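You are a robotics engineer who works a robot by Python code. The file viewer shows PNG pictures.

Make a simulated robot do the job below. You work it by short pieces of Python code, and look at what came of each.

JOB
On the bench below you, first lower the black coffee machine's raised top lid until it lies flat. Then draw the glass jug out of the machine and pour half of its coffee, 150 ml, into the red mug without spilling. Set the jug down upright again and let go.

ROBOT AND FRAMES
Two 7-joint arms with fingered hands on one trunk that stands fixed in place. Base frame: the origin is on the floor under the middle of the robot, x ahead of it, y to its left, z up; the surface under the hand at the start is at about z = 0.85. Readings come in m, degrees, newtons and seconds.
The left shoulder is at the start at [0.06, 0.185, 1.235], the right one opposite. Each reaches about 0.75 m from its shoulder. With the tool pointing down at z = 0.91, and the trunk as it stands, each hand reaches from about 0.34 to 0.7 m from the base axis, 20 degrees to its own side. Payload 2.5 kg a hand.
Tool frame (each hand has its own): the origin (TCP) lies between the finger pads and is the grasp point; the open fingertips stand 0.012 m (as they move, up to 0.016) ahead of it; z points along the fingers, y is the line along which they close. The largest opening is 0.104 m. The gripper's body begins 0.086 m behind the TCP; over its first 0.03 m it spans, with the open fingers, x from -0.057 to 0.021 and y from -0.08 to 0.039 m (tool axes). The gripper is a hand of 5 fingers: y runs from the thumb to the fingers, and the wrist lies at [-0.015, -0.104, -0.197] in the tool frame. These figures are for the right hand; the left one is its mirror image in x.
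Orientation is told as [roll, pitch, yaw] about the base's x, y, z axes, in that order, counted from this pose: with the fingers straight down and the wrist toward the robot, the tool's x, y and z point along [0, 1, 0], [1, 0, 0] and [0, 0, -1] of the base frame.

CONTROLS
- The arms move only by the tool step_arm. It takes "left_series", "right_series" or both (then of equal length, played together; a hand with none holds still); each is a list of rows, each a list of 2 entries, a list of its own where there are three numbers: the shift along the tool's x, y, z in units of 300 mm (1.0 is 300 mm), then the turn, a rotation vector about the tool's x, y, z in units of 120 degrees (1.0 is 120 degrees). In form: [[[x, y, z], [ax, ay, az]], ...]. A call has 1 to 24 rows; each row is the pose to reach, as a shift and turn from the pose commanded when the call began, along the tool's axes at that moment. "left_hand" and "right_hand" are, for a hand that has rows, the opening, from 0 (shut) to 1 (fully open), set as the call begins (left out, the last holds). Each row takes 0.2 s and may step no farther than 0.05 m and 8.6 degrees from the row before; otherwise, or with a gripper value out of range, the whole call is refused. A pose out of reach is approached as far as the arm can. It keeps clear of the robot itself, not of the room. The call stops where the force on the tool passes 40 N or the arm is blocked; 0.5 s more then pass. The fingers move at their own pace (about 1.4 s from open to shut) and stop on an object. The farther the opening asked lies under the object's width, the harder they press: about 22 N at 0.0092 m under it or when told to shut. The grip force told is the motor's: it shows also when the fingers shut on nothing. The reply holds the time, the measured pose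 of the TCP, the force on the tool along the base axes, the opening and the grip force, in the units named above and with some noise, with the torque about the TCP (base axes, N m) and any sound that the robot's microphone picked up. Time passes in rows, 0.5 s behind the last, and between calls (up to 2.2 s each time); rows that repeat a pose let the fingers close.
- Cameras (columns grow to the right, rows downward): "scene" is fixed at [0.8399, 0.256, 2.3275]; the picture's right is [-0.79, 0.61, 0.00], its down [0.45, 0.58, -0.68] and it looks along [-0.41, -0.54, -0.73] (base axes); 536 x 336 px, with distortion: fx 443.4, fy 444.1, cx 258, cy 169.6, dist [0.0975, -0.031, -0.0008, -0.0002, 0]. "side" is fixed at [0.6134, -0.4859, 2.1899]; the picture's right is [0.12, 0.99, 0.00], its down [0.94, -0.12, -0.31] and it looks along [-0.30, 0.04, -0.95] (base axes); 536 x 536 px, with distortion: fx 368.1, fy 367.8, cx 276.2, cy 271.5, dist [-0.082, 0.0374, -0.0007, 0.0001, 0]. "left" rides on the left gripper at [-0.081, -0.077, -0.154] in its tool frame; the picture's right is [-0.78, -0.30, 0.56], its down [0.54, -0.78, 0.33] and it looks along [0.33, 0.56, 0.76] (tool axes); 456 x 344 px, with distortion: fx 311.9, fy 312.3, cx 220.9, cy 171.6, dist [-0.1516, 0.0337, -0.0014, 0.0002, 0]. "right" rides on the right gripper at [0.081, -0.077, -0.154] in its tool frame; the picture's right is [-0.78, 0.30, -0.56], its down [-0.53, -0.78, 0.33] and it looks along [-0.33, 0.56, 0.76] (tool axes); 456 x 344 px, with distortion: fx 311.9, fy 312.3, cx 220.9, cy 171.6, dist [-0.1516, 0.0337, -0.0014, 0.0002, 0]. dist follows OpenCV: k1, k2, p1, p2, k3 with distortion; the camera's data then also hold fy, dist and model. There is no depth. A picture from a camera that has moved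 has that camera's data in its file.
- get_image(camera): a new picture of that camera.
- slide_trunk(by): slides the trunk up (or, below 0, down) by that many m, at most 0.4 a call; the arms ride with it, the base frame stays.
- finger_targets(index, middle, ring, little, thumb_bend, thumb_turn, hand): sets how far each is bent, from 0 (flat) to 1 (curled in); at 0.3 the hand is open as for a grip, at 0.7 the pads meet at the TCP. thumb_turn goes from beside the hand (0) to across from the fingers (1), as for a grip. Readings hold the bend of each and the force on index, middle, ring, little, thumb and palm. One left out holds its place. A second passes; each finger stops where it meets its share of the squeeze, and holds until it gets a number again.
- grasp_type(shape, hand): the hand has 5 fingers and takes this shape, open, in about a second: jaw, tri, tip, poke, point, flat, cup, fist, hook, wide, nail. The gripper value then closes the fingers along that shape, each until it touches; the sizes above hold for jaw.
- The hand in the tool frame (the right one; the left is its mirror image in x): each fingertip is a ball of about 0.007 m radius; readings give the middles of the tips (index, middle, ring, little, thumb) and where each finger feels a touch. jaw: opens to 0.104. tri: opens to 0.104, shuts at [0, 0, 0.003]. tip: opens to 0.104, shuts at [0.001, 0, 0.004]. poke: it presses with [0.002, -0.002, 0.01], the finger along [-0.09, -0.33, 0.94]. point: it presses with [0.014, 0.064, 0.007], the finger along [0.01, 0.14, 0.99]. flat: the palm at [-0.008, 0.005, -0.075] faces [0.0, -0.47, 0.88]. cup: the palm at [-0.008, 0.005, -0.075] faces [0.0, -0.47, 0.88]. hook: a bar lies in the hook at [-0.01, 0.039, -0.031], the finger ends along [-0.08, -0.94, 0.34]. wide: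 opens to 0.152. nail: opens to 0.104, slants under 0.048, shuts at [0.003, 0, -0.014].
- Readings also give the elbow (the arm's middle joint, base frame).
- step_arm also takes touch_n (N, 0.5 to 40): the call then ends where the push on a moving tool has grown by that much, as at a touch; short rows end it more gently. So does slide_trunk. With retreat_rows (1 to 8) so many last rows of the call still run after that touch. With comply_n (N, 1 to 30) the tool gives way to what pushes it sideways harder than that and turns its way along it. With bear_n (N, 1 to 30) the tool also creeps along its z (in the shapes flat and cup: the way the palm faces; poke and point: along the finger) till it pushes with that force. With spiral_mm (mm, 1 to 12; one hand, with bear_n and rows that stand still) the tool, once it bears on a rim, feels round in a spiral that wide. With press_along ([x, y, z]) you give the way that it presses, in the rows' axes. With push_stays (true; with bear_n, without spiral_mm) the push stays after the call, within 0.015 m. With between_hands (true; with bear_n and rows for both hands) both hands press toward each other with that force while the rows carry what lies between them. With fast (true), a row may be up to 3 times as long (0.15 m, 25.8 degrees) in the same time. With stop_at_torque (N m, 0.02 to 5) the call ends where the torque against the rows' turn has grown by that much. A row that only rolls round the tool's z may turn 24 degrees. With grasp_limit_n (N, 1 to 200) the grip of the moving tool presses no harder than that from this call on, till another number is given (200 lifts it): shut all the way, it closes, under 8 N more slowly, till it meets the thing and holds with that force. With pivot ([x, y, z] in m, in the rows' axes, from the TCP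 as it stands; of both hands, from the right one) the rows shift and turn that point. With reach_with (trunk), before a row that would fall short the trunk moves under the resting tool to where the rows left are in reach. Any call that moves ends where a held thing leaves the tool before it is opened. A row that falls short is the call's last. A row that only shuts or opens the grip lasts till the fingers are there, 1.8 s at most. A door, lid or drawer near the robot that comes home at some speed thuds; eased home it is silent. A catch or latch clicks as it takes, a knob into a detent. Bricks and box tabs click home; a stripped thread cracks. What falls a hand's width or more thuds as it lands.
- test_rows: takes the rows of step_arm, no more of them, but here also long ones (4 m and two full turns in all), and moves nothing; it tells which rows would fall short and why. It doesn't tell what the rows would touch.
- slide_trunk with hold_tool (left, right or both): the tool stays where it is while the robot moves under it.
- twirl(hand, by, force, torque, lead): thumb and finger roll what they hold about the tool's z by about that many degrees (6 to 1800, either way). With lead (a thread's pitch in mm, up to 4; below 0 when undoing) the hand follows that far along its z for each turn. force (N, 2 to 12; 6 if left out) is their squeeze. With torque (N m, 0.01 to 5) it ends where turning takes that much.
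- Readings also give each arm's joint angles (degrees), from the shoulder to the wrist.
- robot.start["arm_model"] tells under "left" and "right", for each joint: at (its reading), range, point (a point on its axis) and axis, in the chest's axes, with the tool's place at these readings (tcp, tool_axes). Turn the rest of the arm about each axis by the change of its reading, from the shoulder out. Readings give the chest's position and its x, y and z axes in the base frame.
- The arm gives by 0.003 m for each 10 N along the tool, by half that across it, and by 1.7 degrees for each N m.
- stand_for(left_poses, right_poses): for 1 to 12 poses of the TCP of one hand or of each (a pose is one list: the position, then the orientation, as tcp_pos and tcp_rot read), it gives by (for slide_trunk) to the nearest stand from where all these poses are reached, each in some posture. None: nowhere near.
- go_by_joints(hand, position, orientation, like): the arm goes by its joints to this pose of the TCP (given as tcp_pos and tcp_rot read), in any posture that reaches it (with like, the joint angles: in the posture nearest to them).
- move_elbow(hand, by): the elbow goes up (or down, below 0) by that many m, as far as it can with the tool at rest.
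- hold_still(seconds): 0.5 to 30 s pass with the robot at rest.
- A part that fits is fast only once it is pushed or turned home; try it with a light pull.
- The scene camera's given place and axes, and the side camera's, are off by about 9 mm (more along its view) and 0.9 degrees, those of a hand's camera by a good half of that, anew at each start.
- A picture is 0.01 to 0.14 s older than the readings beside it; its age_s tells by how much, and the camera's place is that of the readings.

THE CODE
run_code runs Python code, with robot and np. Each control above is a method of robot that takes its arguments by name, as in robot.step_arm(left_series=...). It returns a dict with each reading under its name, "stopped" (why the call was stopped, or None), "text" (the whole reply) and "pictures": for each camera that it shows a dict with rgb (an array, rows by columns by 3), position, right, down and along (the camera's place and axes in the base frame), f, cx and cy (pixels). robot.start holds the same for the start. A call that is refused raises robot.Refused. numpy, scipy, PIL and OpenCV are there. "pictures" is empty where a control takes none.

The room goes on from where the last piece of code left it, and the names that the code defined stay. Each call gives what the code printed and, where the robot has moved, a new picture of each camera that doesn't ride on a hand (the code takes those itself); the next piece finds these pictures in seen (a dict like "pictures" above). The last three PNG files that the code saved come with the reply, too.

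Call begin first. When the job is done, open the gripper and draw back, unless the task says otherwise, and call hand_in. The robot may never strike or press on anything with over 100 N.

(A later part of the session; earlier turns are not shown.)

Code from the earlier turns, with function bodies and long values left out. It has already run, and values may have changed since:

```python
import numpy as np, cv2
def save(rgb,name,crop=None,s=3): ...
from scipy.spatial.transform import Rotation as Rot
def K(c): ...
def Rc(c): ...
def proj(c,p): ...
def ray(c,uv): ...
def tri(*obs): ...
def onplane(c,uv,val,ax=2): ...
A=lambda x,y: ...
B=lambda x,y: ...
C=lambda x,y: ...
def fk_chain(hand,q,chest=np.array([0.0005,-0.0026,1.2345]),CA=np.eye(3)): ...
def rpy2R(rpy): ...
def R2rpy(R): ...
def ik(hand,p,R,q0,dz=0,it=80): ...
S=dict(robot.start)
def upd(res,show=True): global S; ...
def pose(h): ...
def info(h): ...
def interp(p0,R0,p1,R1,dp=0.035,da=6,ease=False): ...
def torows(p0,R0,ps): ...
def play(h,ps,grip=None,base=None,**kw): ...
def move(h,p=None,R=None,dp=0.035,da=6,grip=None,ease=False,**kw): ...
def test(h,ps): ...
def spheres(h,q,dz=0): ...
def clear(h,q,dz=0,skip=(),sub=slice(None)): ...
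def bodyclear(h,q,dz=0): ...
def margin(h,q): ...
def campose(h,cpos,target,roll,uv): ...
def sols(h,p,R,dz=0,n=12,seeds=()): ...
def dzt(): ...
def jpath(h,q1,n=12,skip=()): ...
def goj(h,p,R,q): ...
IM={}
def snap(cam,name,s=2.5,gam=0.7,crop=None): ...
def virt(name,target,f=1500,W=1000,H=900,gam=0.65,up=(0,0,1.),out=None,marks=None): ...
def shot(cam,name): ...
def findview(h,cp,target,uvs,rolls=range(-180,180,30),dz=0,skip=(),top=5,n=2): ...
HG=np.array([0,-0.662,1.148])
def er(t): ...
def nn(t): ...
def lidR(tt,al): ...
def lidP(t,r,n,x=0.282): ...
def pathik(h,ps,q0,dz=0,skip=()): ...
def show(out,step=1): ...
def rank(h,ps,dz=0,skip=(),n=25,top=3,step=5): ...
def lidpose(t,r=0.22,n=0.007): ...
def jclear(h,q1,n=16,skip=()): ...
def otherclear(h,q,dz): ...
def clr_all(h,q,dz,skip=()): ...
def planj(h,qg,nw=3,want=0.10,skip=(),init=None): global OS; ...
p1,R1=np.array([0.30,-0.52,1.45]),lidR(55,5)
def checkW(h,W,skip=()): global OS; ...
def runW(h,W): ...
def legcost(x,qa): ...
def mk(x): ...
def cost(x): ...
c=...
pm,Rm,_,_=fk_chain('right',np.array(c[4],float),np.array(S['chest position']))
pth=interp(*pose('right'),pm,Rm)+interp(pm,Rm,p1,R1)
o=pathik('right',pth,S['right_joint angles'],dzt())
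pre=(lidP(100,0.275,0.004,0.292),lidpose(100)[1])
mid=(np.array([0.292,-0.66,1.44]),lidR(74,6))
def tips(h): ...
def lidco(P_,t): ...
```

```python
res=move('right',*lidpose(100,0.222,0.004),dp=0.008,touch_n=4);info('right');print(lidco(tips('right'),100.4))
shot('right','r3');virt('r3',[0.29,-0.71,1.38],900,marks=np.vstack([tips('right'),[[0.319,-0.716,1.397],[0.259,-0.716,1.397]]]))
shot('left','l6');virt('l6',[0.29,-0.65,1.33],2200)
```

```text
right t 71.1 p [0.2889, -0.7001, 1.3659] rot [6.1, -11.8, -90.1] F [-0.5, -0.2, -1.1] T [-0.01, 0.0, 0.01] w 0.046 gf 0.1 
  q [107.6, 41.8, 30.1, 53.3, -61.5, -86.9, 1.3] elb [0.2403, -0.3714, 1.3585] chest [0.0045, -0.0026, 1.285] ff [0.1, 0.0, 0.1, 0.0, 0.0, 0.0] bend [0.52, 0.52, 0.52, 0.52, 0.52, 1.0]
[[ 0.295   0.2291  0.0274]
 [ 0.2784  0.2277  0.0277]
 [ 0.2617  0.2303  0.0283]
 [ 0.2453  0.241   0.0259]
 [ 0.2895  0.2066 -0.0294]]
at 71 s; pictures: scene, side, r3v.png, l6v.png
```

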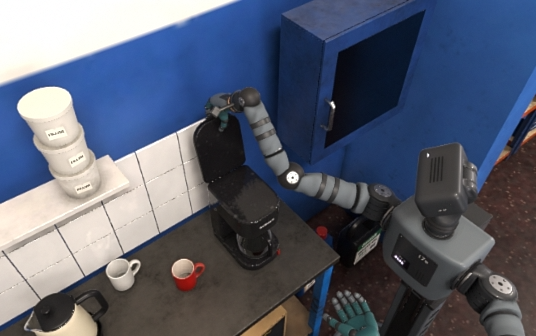

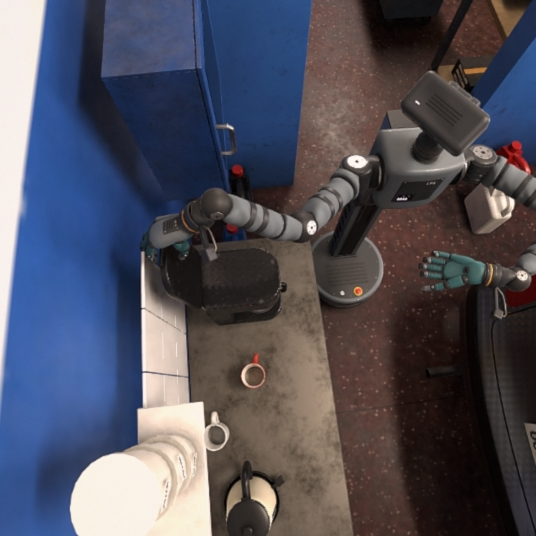

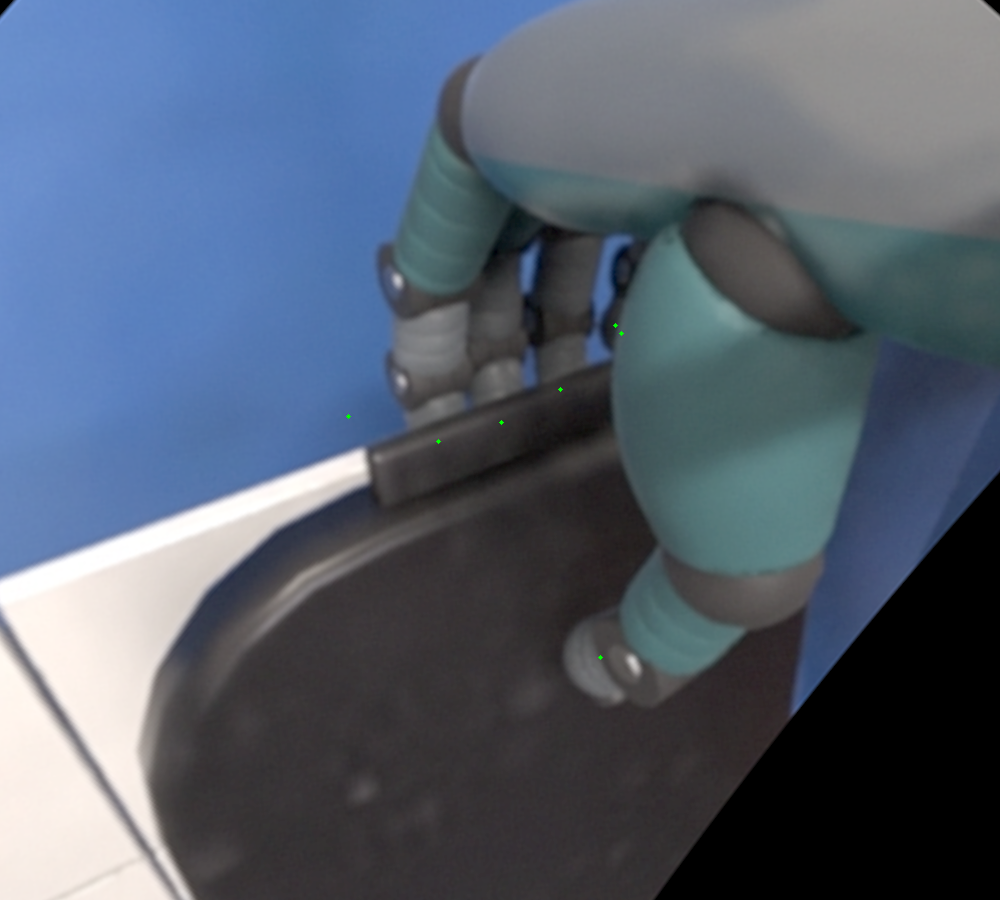

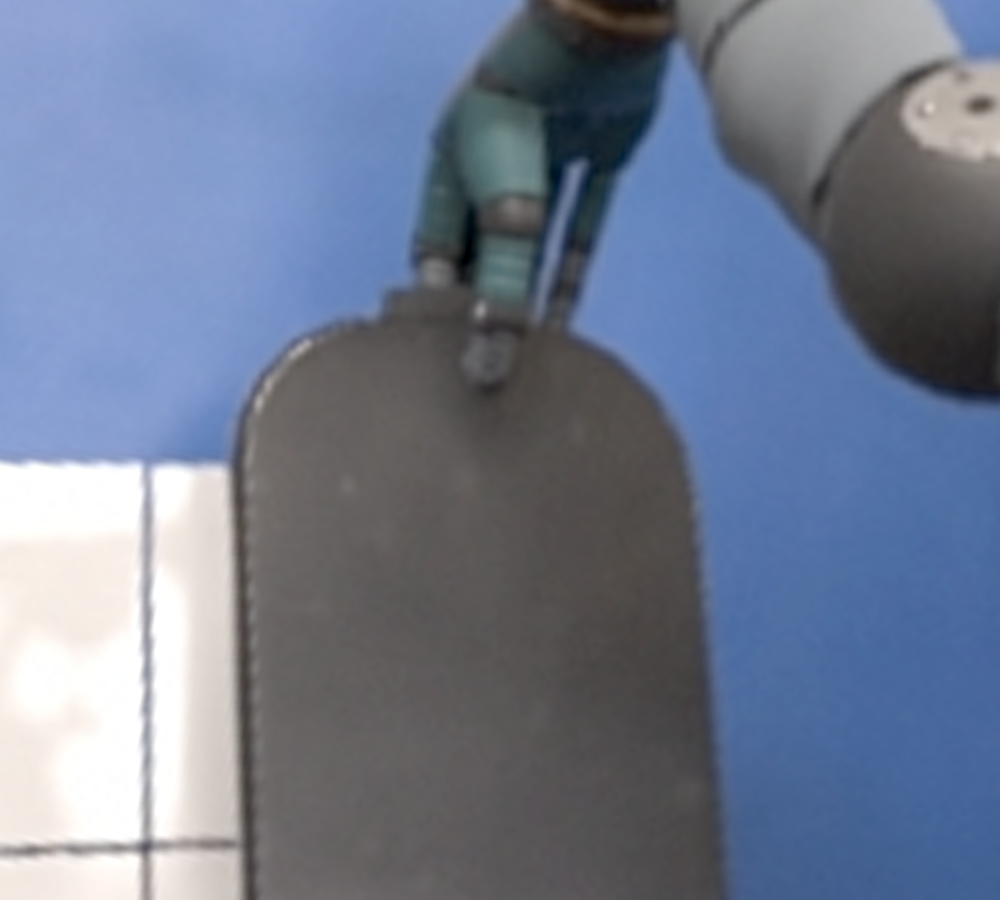

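```python
arc=[lidpose(t,0.218,0.0) for t in np.arange(99,69,-2.)]
res=play('right',arc,grip=0.34,touch_n=8);info('right');print(res['text'][-900:])
print(lidco(tips('right'),71))
shot('right','r4');virt('r4',pose('right')[0],900)
```

```text
right t 75.9 p [0.2891, -0.5909, 1.353] rot [2.1, -29.2, -89.7] F [0.1, 0.5, 0.0] T [0.01, 0.0, 0.01] w 0.0344 gf 0.1 
  q [74.9, 24.1, 31.0, 105.3, -59.9, -93.3, -11.0] elb [0.2974, -0.3056, 1.243] chest [0.005, -0.0008, 1.2877] ff [0.0, 0.0, 0.1, 0.0, 0.2, 0.0] bend [0.56, 0.56, 0.56, 0.56, 0.57, 1.0]
ft_joint angles: [102.3, 46.3, -101.3, 100.8, -1.3, 55.9, -65.6]
left_elbow: [0.2583, 0.3673, 1.3261]
right_tcp_pos: [0.2891, -0.5909, 1.353]
right_tcp_rot: [2.1, -29.2, -89.7]
right_wrist_force: [0.1, 0.5, 0.0]
right_ft_torque: [0.01, 0.0, 0.01]
right_grip_width: 0.0344
right_finger_force: 0.1
right_shape: jaw
right_bend: [0.56, 0.56, 0.56, 0.56, 0.57, 1.0]
right_finger forces: [0.0, 0.0, 0.1, 0.0, 0.2, 0.0]
right_fingertips: [[0.0057, 0.0244, 0.0043], [-0.0111, 0.025, 0.0039], [-0.0275, 0.0257, -0.0003], [-0.0433, 0.0272, -0.0125], [-0.0003, -0.0258, 0.0034]]
right_joint angles: [74.9, 24.1, 31.0, 105.3, -59.9, -93.3, -11.0]
right_elbow: [0.2974, -0.3056, 1.243]
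right joints allow a turn about the tool's z of: [100.0, -150.0]
trunk travel left (down, up): [-0.84, 0.01]
chest position: [0.005, -0.0008, 1.2877]
chest axes: [[1.0, 0.0, -0.0037], [0.0, 1.0, 0.0008], [0.0037, -0.0008, 1.0]]
[[ 0.2951  0.2173  0.0242]
 [ 0.2783  0.2172  0.0249]
 [ 0.2617  0.2208  0.0251]
 [ 0.2455  0.2325  0.0246]
 [ 0.2888  0.2091 -0.0253]]
at 76 s; pictures: scene, side, r4v.png
```

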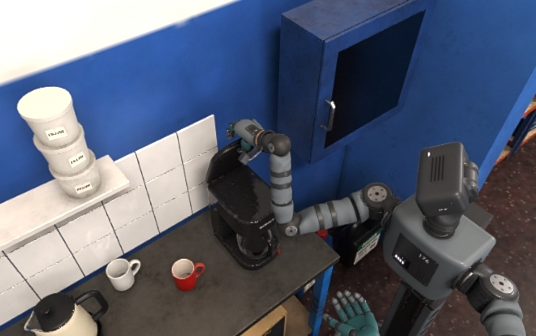

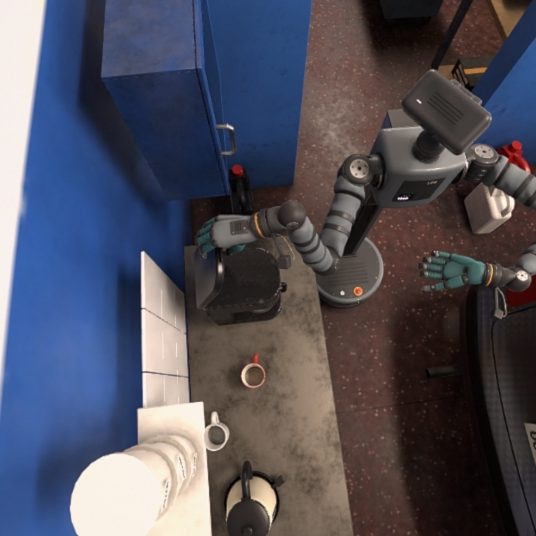

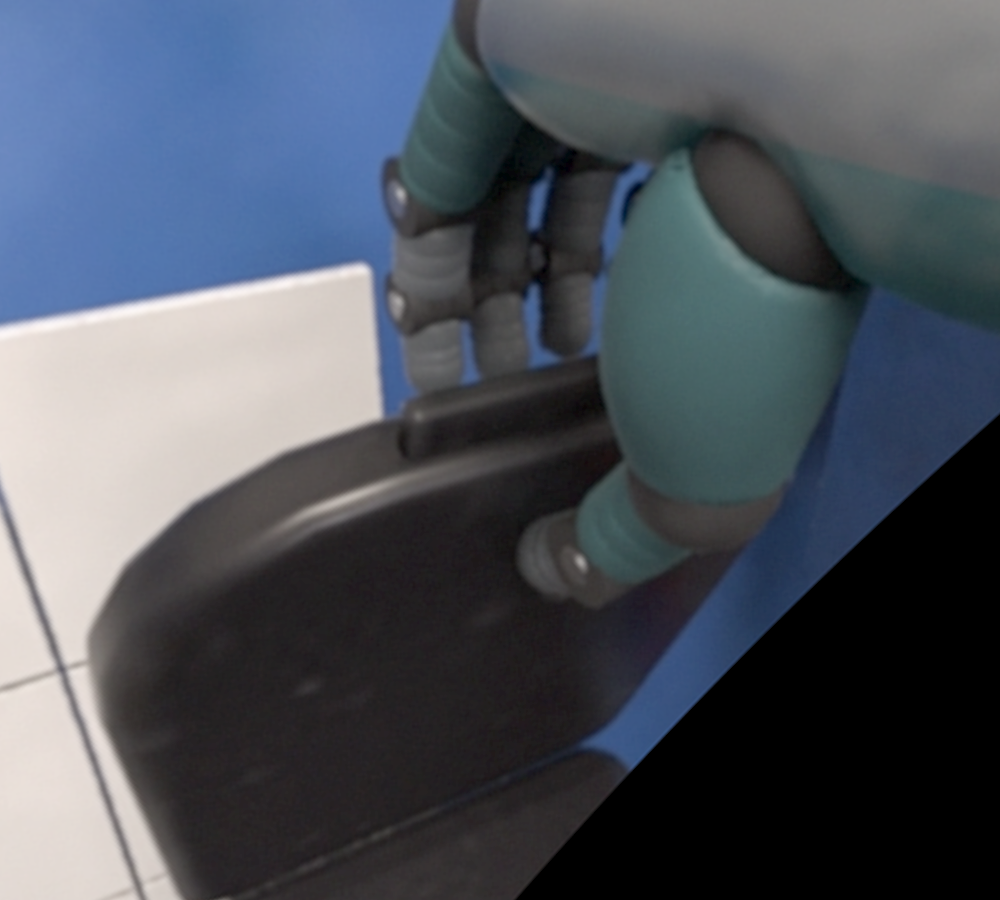

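```python
print(tri((IM['r2v'],(397,490)),(IM['r3v'],(368,451))),lidco(onplane(IM['r2v'],(385,494),0.318,0),100.4),lidco(onplane(IM['r3v'],(356,455),0.318,0),100.4))
arc=[lidpose(t,0.222,0.0) for t in np.arange(69,24,-2.)]
res=play('right',arc,touch_n=8);info('right')
print(lidco(tips('right'),20))
shot('right','r5');virt('r5',pose('right')[0],900)
shot('left','l7');virt('l7',[0.29,-0.47,1.2],2200)
```

```text
(array([ 0.316 , -0.7144,  1.3883]), [0.0006, 0.0006]) [[0.318  0.2446 0.0098]] [[0.318  0.243  0.0124]]
right t 83.5 p [0.2892, -0.4625, 1.2437] rot [-5.4, -57.1, -89.5] F [-0.7, -0.2, -0.7] T [0.0, -0.02, -0.03] w 0.0355 gf 0.0 
  q [18.6, 11.7, 9.2, 135.9, -80.5, -90.0, 21.9] elb [0.1652, -0.243, 1.0418] chest [0.0032, 0.0005, 1.2849] ff [0.0, 0.1, 0.0, 0.0, 0.6, 0.0] bend [0.56, 0.56, 0.56, 0.56, 0.56, 1.0]
[[ 0.2946  0.2101  0.0444]
 [ 0.2779  0.2118  0.0455]
 [ 0.262   0.2171  0.0475]
 [ 0.2473  0.2299  0.052 ]
 [ 0.2885  0.2227 -0.0042]]
at 84 s; pictures: scene, side, r5v.png, l7v.png
```

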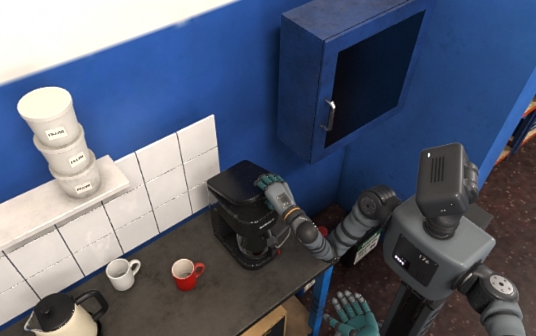

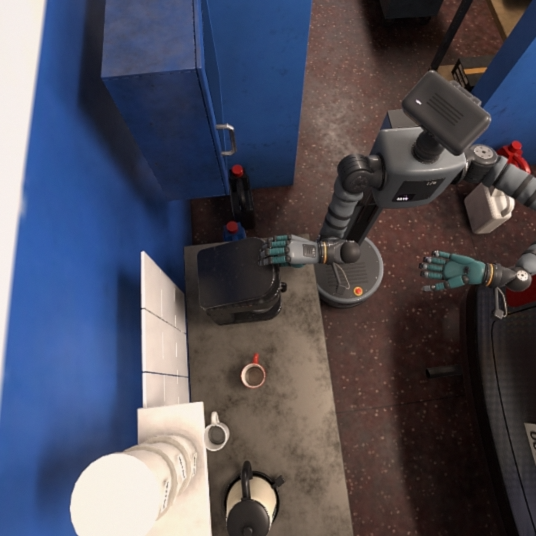

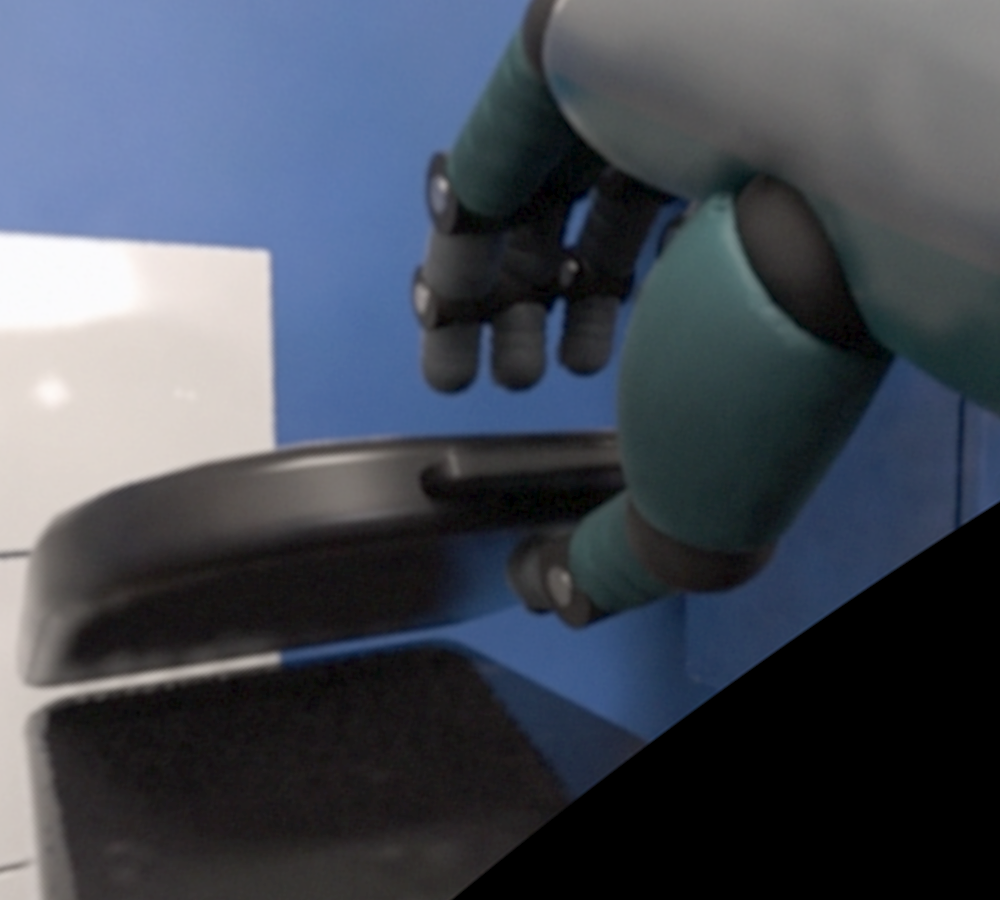

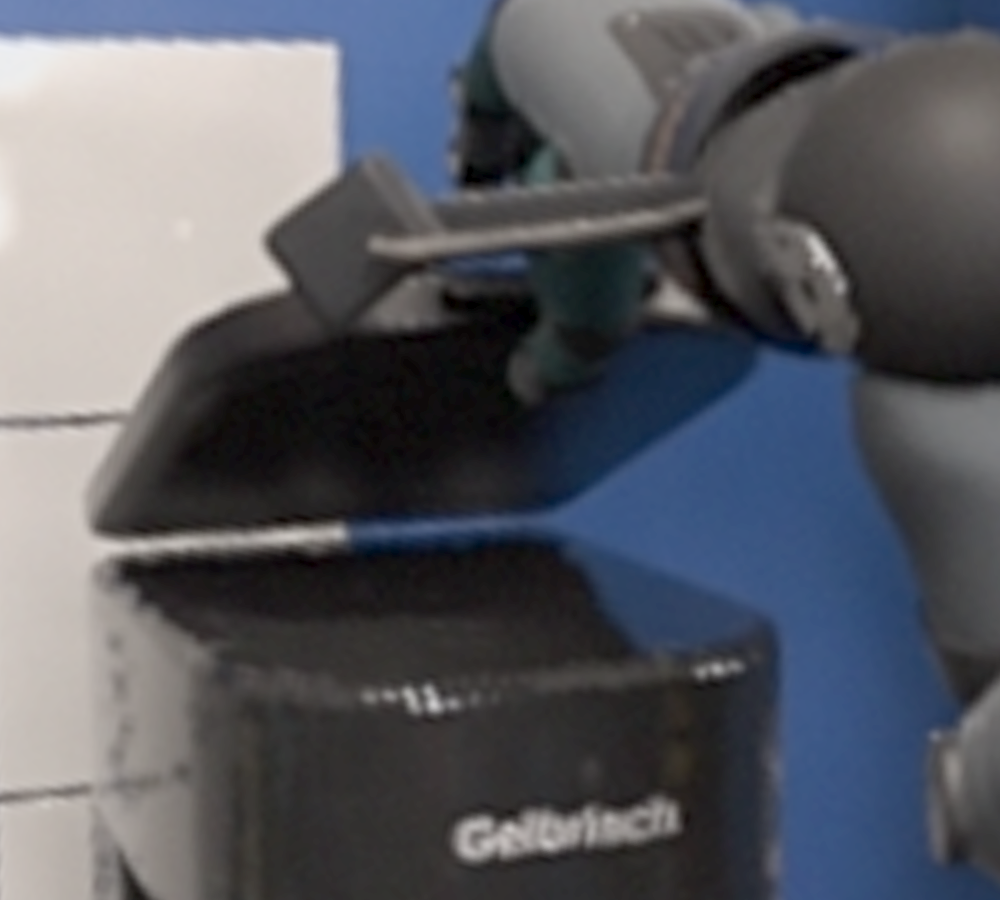

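```python
print('tab corner',onplane(IM['r5v'],(440,450),0.318,0),lidco(onplane(IM['r5v'],(440,450),0.318,0),21),tips('right')[4])
TH=np.array(S['right_fingertips'][4])
def thumbpose(P_,tt,al=-6):
    R=lidR(tt,al);return np.array(P_)-R@TH,R
p0,R0_=pose('right')
arc=[thumbpose(lidP(t,0.224,-0.005,0.289),18+0.6*t) for t in np.arange(19,7,-1.)]
res=play('right',arc,touch_n=4);info('right');print(tips('right'))
shot('right','r6');virt('r6',tips('right')[4],1300,gam=.5,marks=tips('right'))
shot('left','l8');virt('l8',[0.29,-0.44,1.16],3000,gam=.5)
```

```text
tab corner [ 0.318  -0.4325  1.2466] [[0.318  0.2496 0.0098]] [ 0.28848369 -0.45131026  1.22021455]
right t 87.1 p [0.291, -0.4439, 1.2005] rot [-4.9, -67.3, -91.3] F [0.2, -0.2, -1.0] T [-0.05, 0.02, -0.03] w 0.0361 gf 0.0 
  q [2.9, 11.1, 3.5, 130.0, -93.1, -88.4, 44.4] elb [0.0948, -0.2371, 1.0219] chest [0.0029, 0.0007, 1.2849] ff [0.0, 0.0, 0.0, 0.1, 0.5, 0.0] bend [0.56, 0.56, 0.56, 0.56, 0.55, 1.0]
[[ 0.29599702 -0.45783464  1.22116871]
 [ 0.27933001 -0.45599607  1.22242981]
 [ 0.26346359 -0.45075206  1.22523106]
 [ 0.24903673 -0.43854159  1.23182653]
 [ 0.29056635 -0.43703354  1.17540112]]
at 87 s; pictures: scene, side, r6v.png, l8v.png
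```

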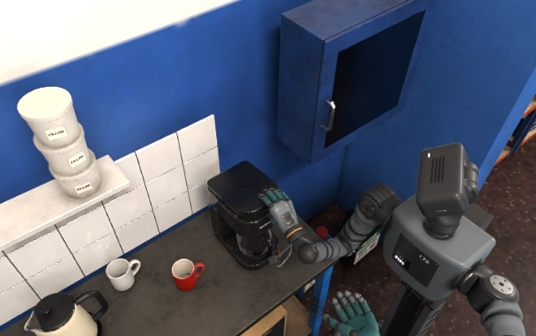

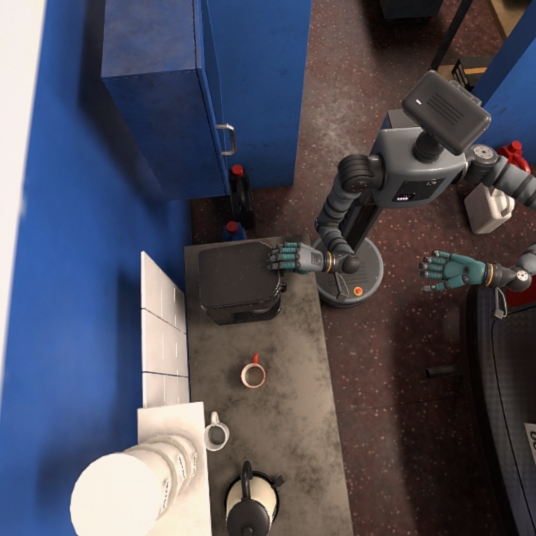

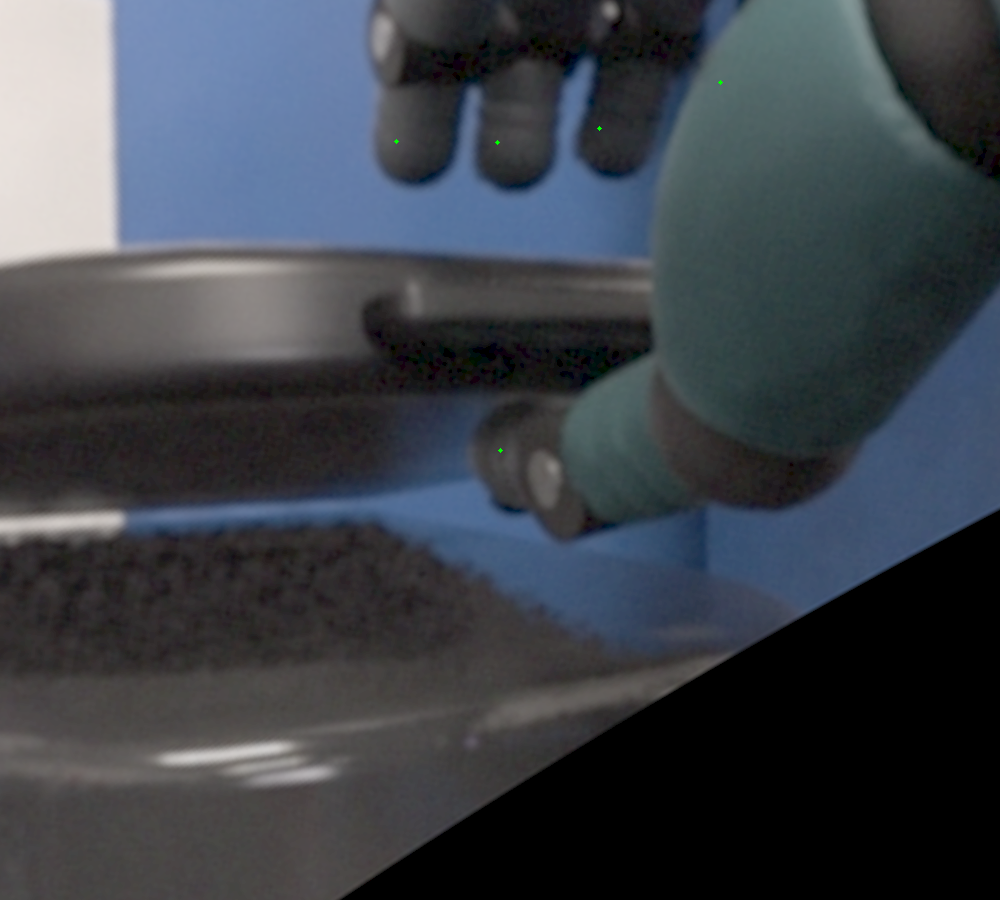

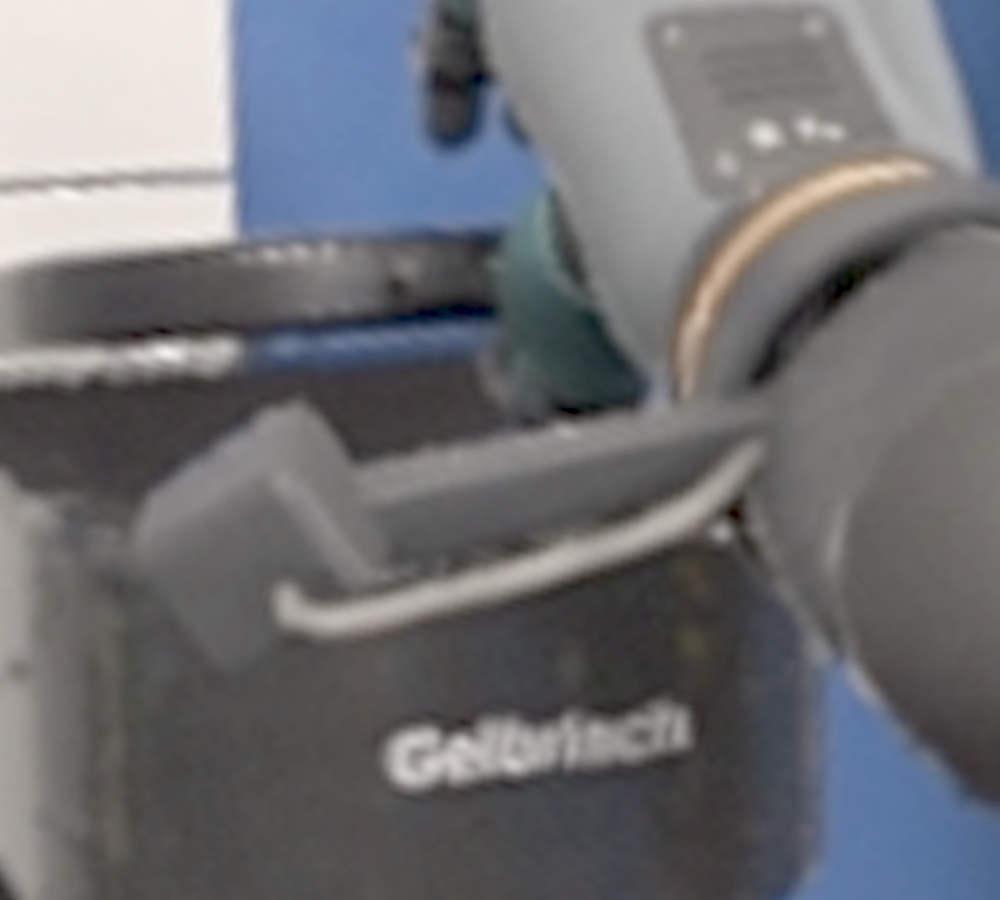

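```python
TH=np.array(S['right_fingertips'][4])
def tline(a,b,n,tt=20): return [thumbpose(np.array(a)+(np.array(b)-a)*t,tt) for t in np.arange(1,n+1)/n]
res=play('right',tline(tips('right')[4],[0.289,-0.434,1.159],8),touch_n=2.5);info('right');print(tips('right')[4])
shot('right','r7');virt('r7',tips('right')[4],1600,gam=.45)
shot('side','sd3');virt('sd3',[0.29,-0.44,1.16],7000,up=(-1,0,0),gam=.5)
```

```text
right t 89.1 p [0.29, -0.4429, 1.1822] rot [-7.3, -69.9, -88.4] F [0.4, -1.0, -0.2] T [-0.01, 0.01, 0.04] w 0.0353 gf 0.0 
  q [-1.5, 11.4, 2.4, 127.7, -95.8, -88.5, 50.4] elb [0.0737, -0.2367, 1.0212] chest [0.0028, 0.0006, 1.2849] ff [0.0, 0.1, 0.0, 0.0, 0.6, 0.1] bend [0.56, 0.56, 0.56, 0.56, 0.57, 1.0]
[ 0.29003667 -0.4374608   1.15788737]
at 89 s; pictures: scene, side, r7v.png, sd3v.png
```

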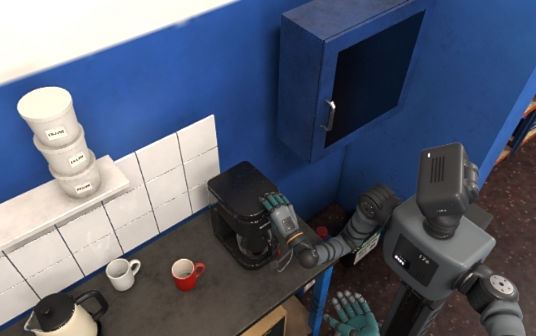

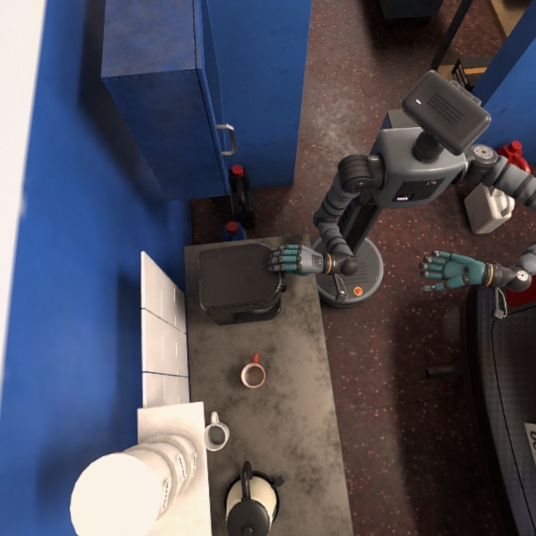

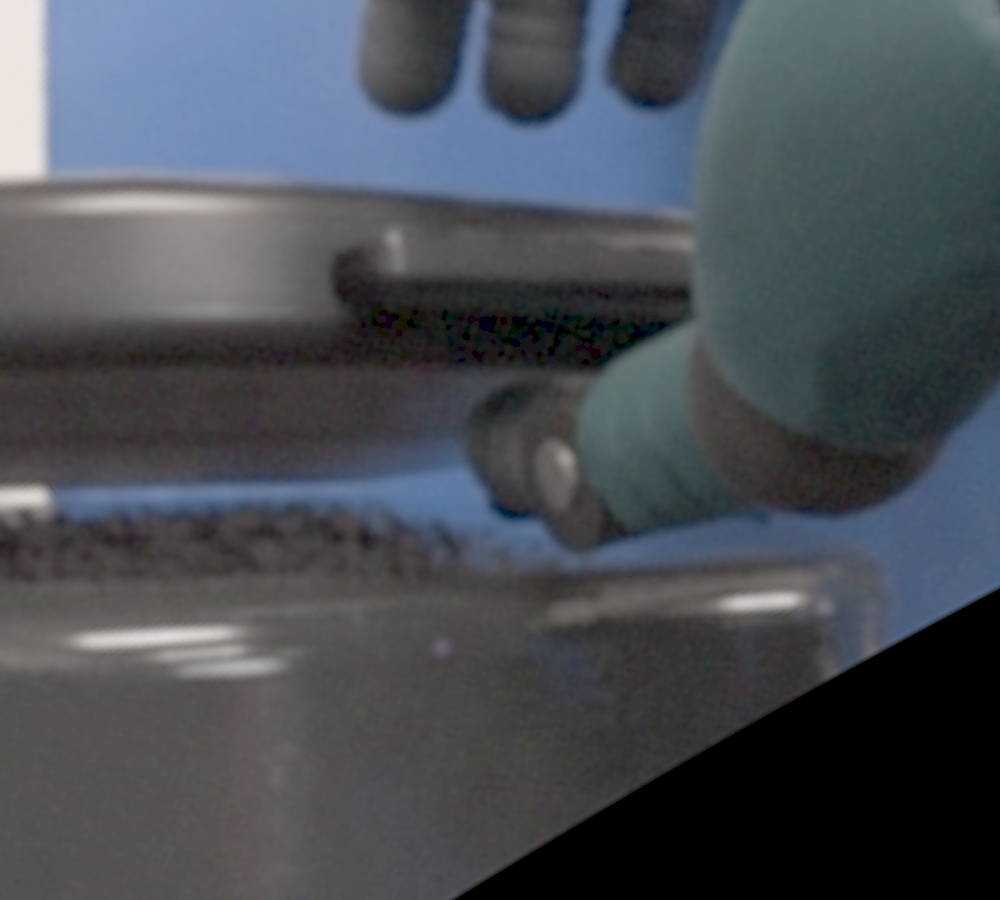

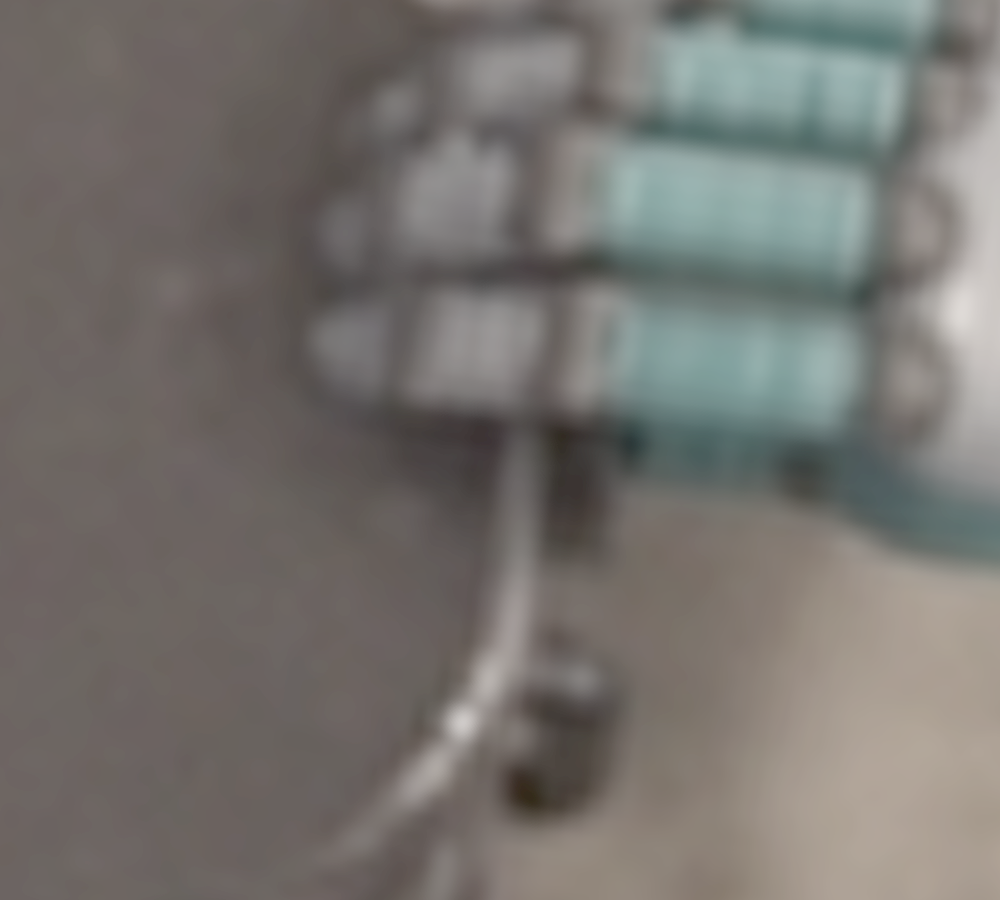

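```python
def rel(h,d,n=4,rv=(0,0,0),hold=0,**kw):
    p,R=pose(h);d=np.array(d,float);rv=np.radians(np.array(rv,float))
    ps=[(p+d*t,Rot.from_rotvec(rv*t).as_matrix()@R) for t in np.arange(1,n+1)/n];ps+=[ps[-1]]*hold
    return play(h,ps,**kw)
def snd(res):
    return [l for l in res['text'].split('\n') if any(w in l.lower() for w in('sound','heard','thud','click','micro','touch'))]
ims=[]
for i,d in enumerate([(0,0.009,-0.002),(0,0.005,-0.002),(0,0.003,-0.003)]):
    res=rel('right',d,5,touch_n=2.5);print(tips('right')[4],S['right_finger forces'],S['right_wrist_force'],snd(res))
    shot('right','r8');ims.append(virt('r8',tips('right')[4],1200,W=560,H=600,gam=.45,out='tmp')['rgb'])
    if res.get('stopped'):break
save(np.hstack(ims),'a.png',None,1)
```

```text
[ 0.28921841 -0.42651589  1.15303041] [0.0, 0.0, 0.0, 0.0, 0.6, 0.0] [0.3, 0.1, -0.4] ['right_touch: [-, -, -, -, [-0.0006, -0.0192, 0.0005]]']
[ 0.29051841 -0.42151589  1.15253041] [0.1, 0.0, 0.0, 0.1, 0.5, 0.0] [0.5, 0.9, -0.7] ['right_touch: [-, -, -, -, [0.0004, -0.0185, 0.0031]]']
[ 0.29004191 -0.41939123  1.14907446] [0.0, 0.0, 0.0, 0.1, 1.1, 0.0] [1.0, 0.8, -0.4] ['right_touch: [-, -, -, -, [0.0011, -0.0209, 0.0083]]']
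at 94 s; pictures: scene, side, tmp.png, a.png
```

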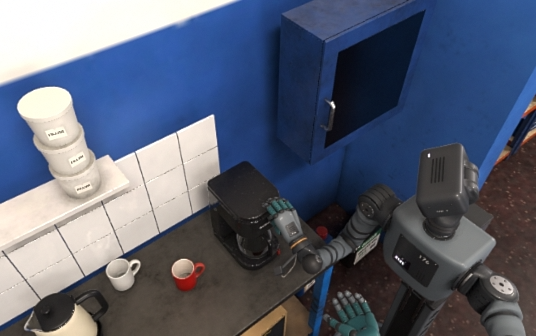

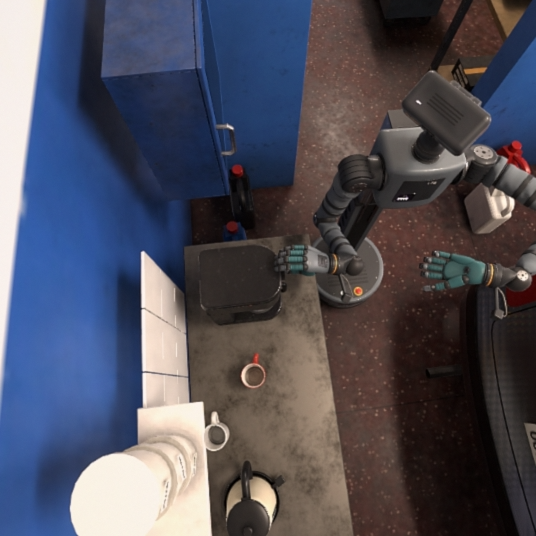

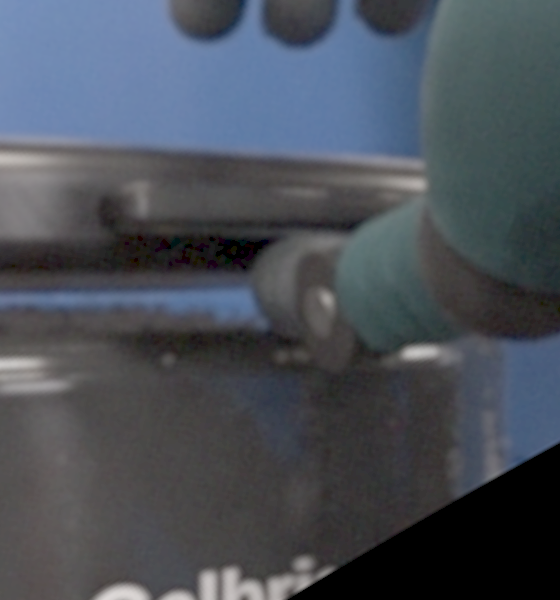

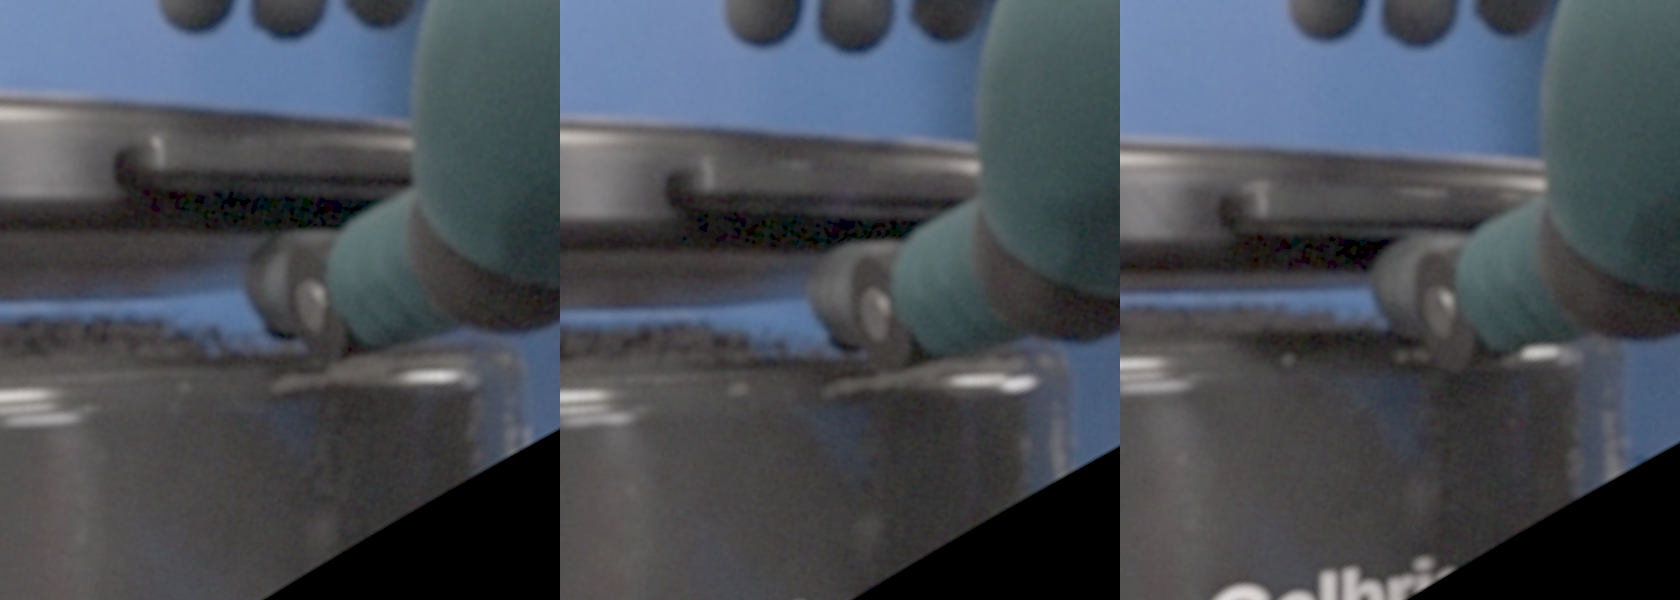

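```python
ims=[]
for i,d in enumerate([(0,0.0015,-0.002),(0,0.0005,-0.005),(0,0.0,-0.006)]):
    res=rel('right',d,6,touch_n=2.5);print(tips('right')[4],S['right_finger forces'],S['right_wrist_force'],snd(res))
    shot('right','r8');ims.append(virt('r8',tips('right')[4],1200,W=560,H=600,gam=.45,out='tmp')['rgb'])
    if res.get('stopped'):break
save(np.hstack(ims),'a.png',None,1)
```

```text
[ 0.29004137 -0.41852445  1.14854627] [0.0, 0.1, 0.0, 0.0, 0.9, 0.0] [0.5, 0.7, -0.9] ['right_touch: [-, -, -, -, [-0.0002, -0.0208, 0.0076]]']
[ 0.28954137 -0.41662445  1.14394627] [0.0, 0.0, 0.0, 0.0, 0.3, 0.0] [-0.5, 0.7, 0.5] []
[ 0.28992682 -0.41796898  1.13943575] [0.0, 0.1, 0.0, 0.1, 0.0, 0.0] [-1.0, 0.5, 0.4] []
at 99 s; pictures: scene, side, tmp.png, a.png
```

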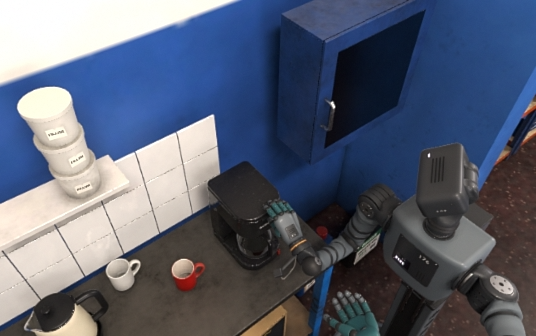

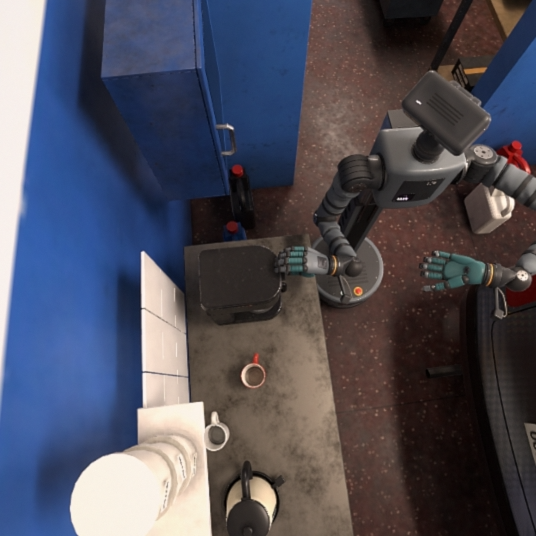

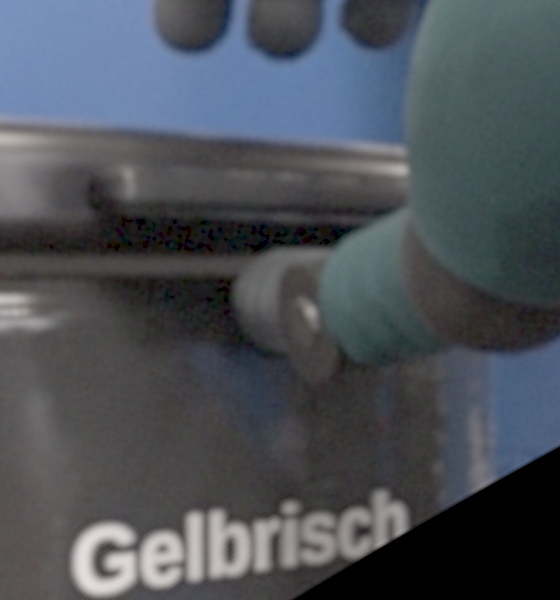

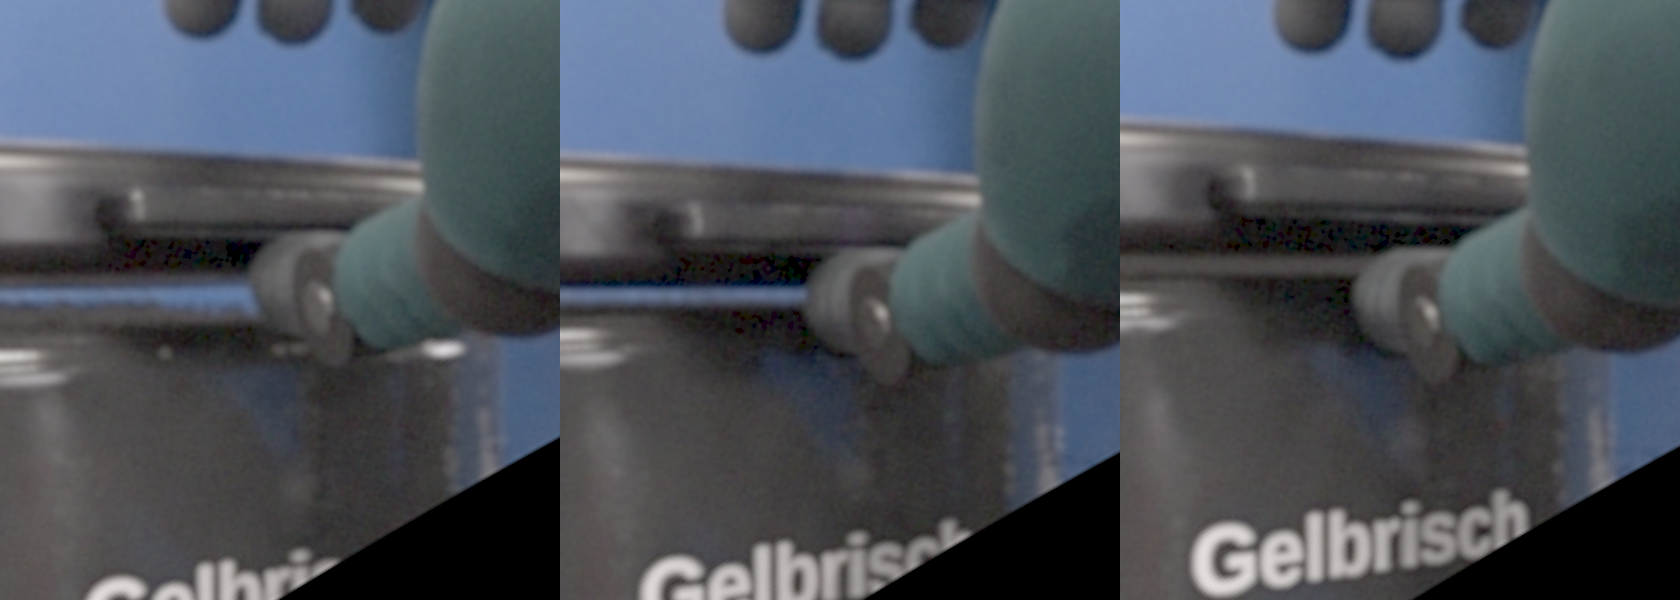

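```python
res=rel('right',(0,0.004,-0.025),10,touch_n=4);print(tips('right'),S['right_finger forces'],S['right_wrist_force'],snd(res))
ims=[];shot('right','r8');ims.append(virt('r8',[0.3,-0.43,1.147],1200,W=800,H=600,gam=.45,out='tmp')['rgb'])
res=rel('right',(0,0.0,0.012),3);print(tips('right')[0],snd(res))
shot('right','r9');ims.append(virt('r9',[0.3,-0.43,1.147],1200,W=800,H=600,gam=.45,out='tmp')['rgb'])
save(np.hstack(ims),'a.png',None,1)
```

```text
STOPPED: stopped in row 9 (right hand): the force on the tool changed by as much as was asked; the commanded pose now lies on the row's line, as far along as the tool got
[[ 0.29469534 -0.4344779   1.17283859]
 [ 0.2784219  -0.4323621   1.17323693]
 [ 0.26221102 -0.42698574  1.17523989]
 [ 0.24771467 -0.41465318  1.18144425]
 [ 0.28905559 -0.41505669  1.12451468]] [2.3, 1.2, 0.0, 0.1, 0.0, 0.0] [1.0, -1.6, 2.9] ['right_touch: [[0.0064, 0.0209, 0.0057], [-0.0107, 0.0202, 0.0063], -, -, -]']
[ 0.29493937 -0.43267261  1.17864118] []
at 102 s; pictures: scene, side, tmp.png, a.png
```

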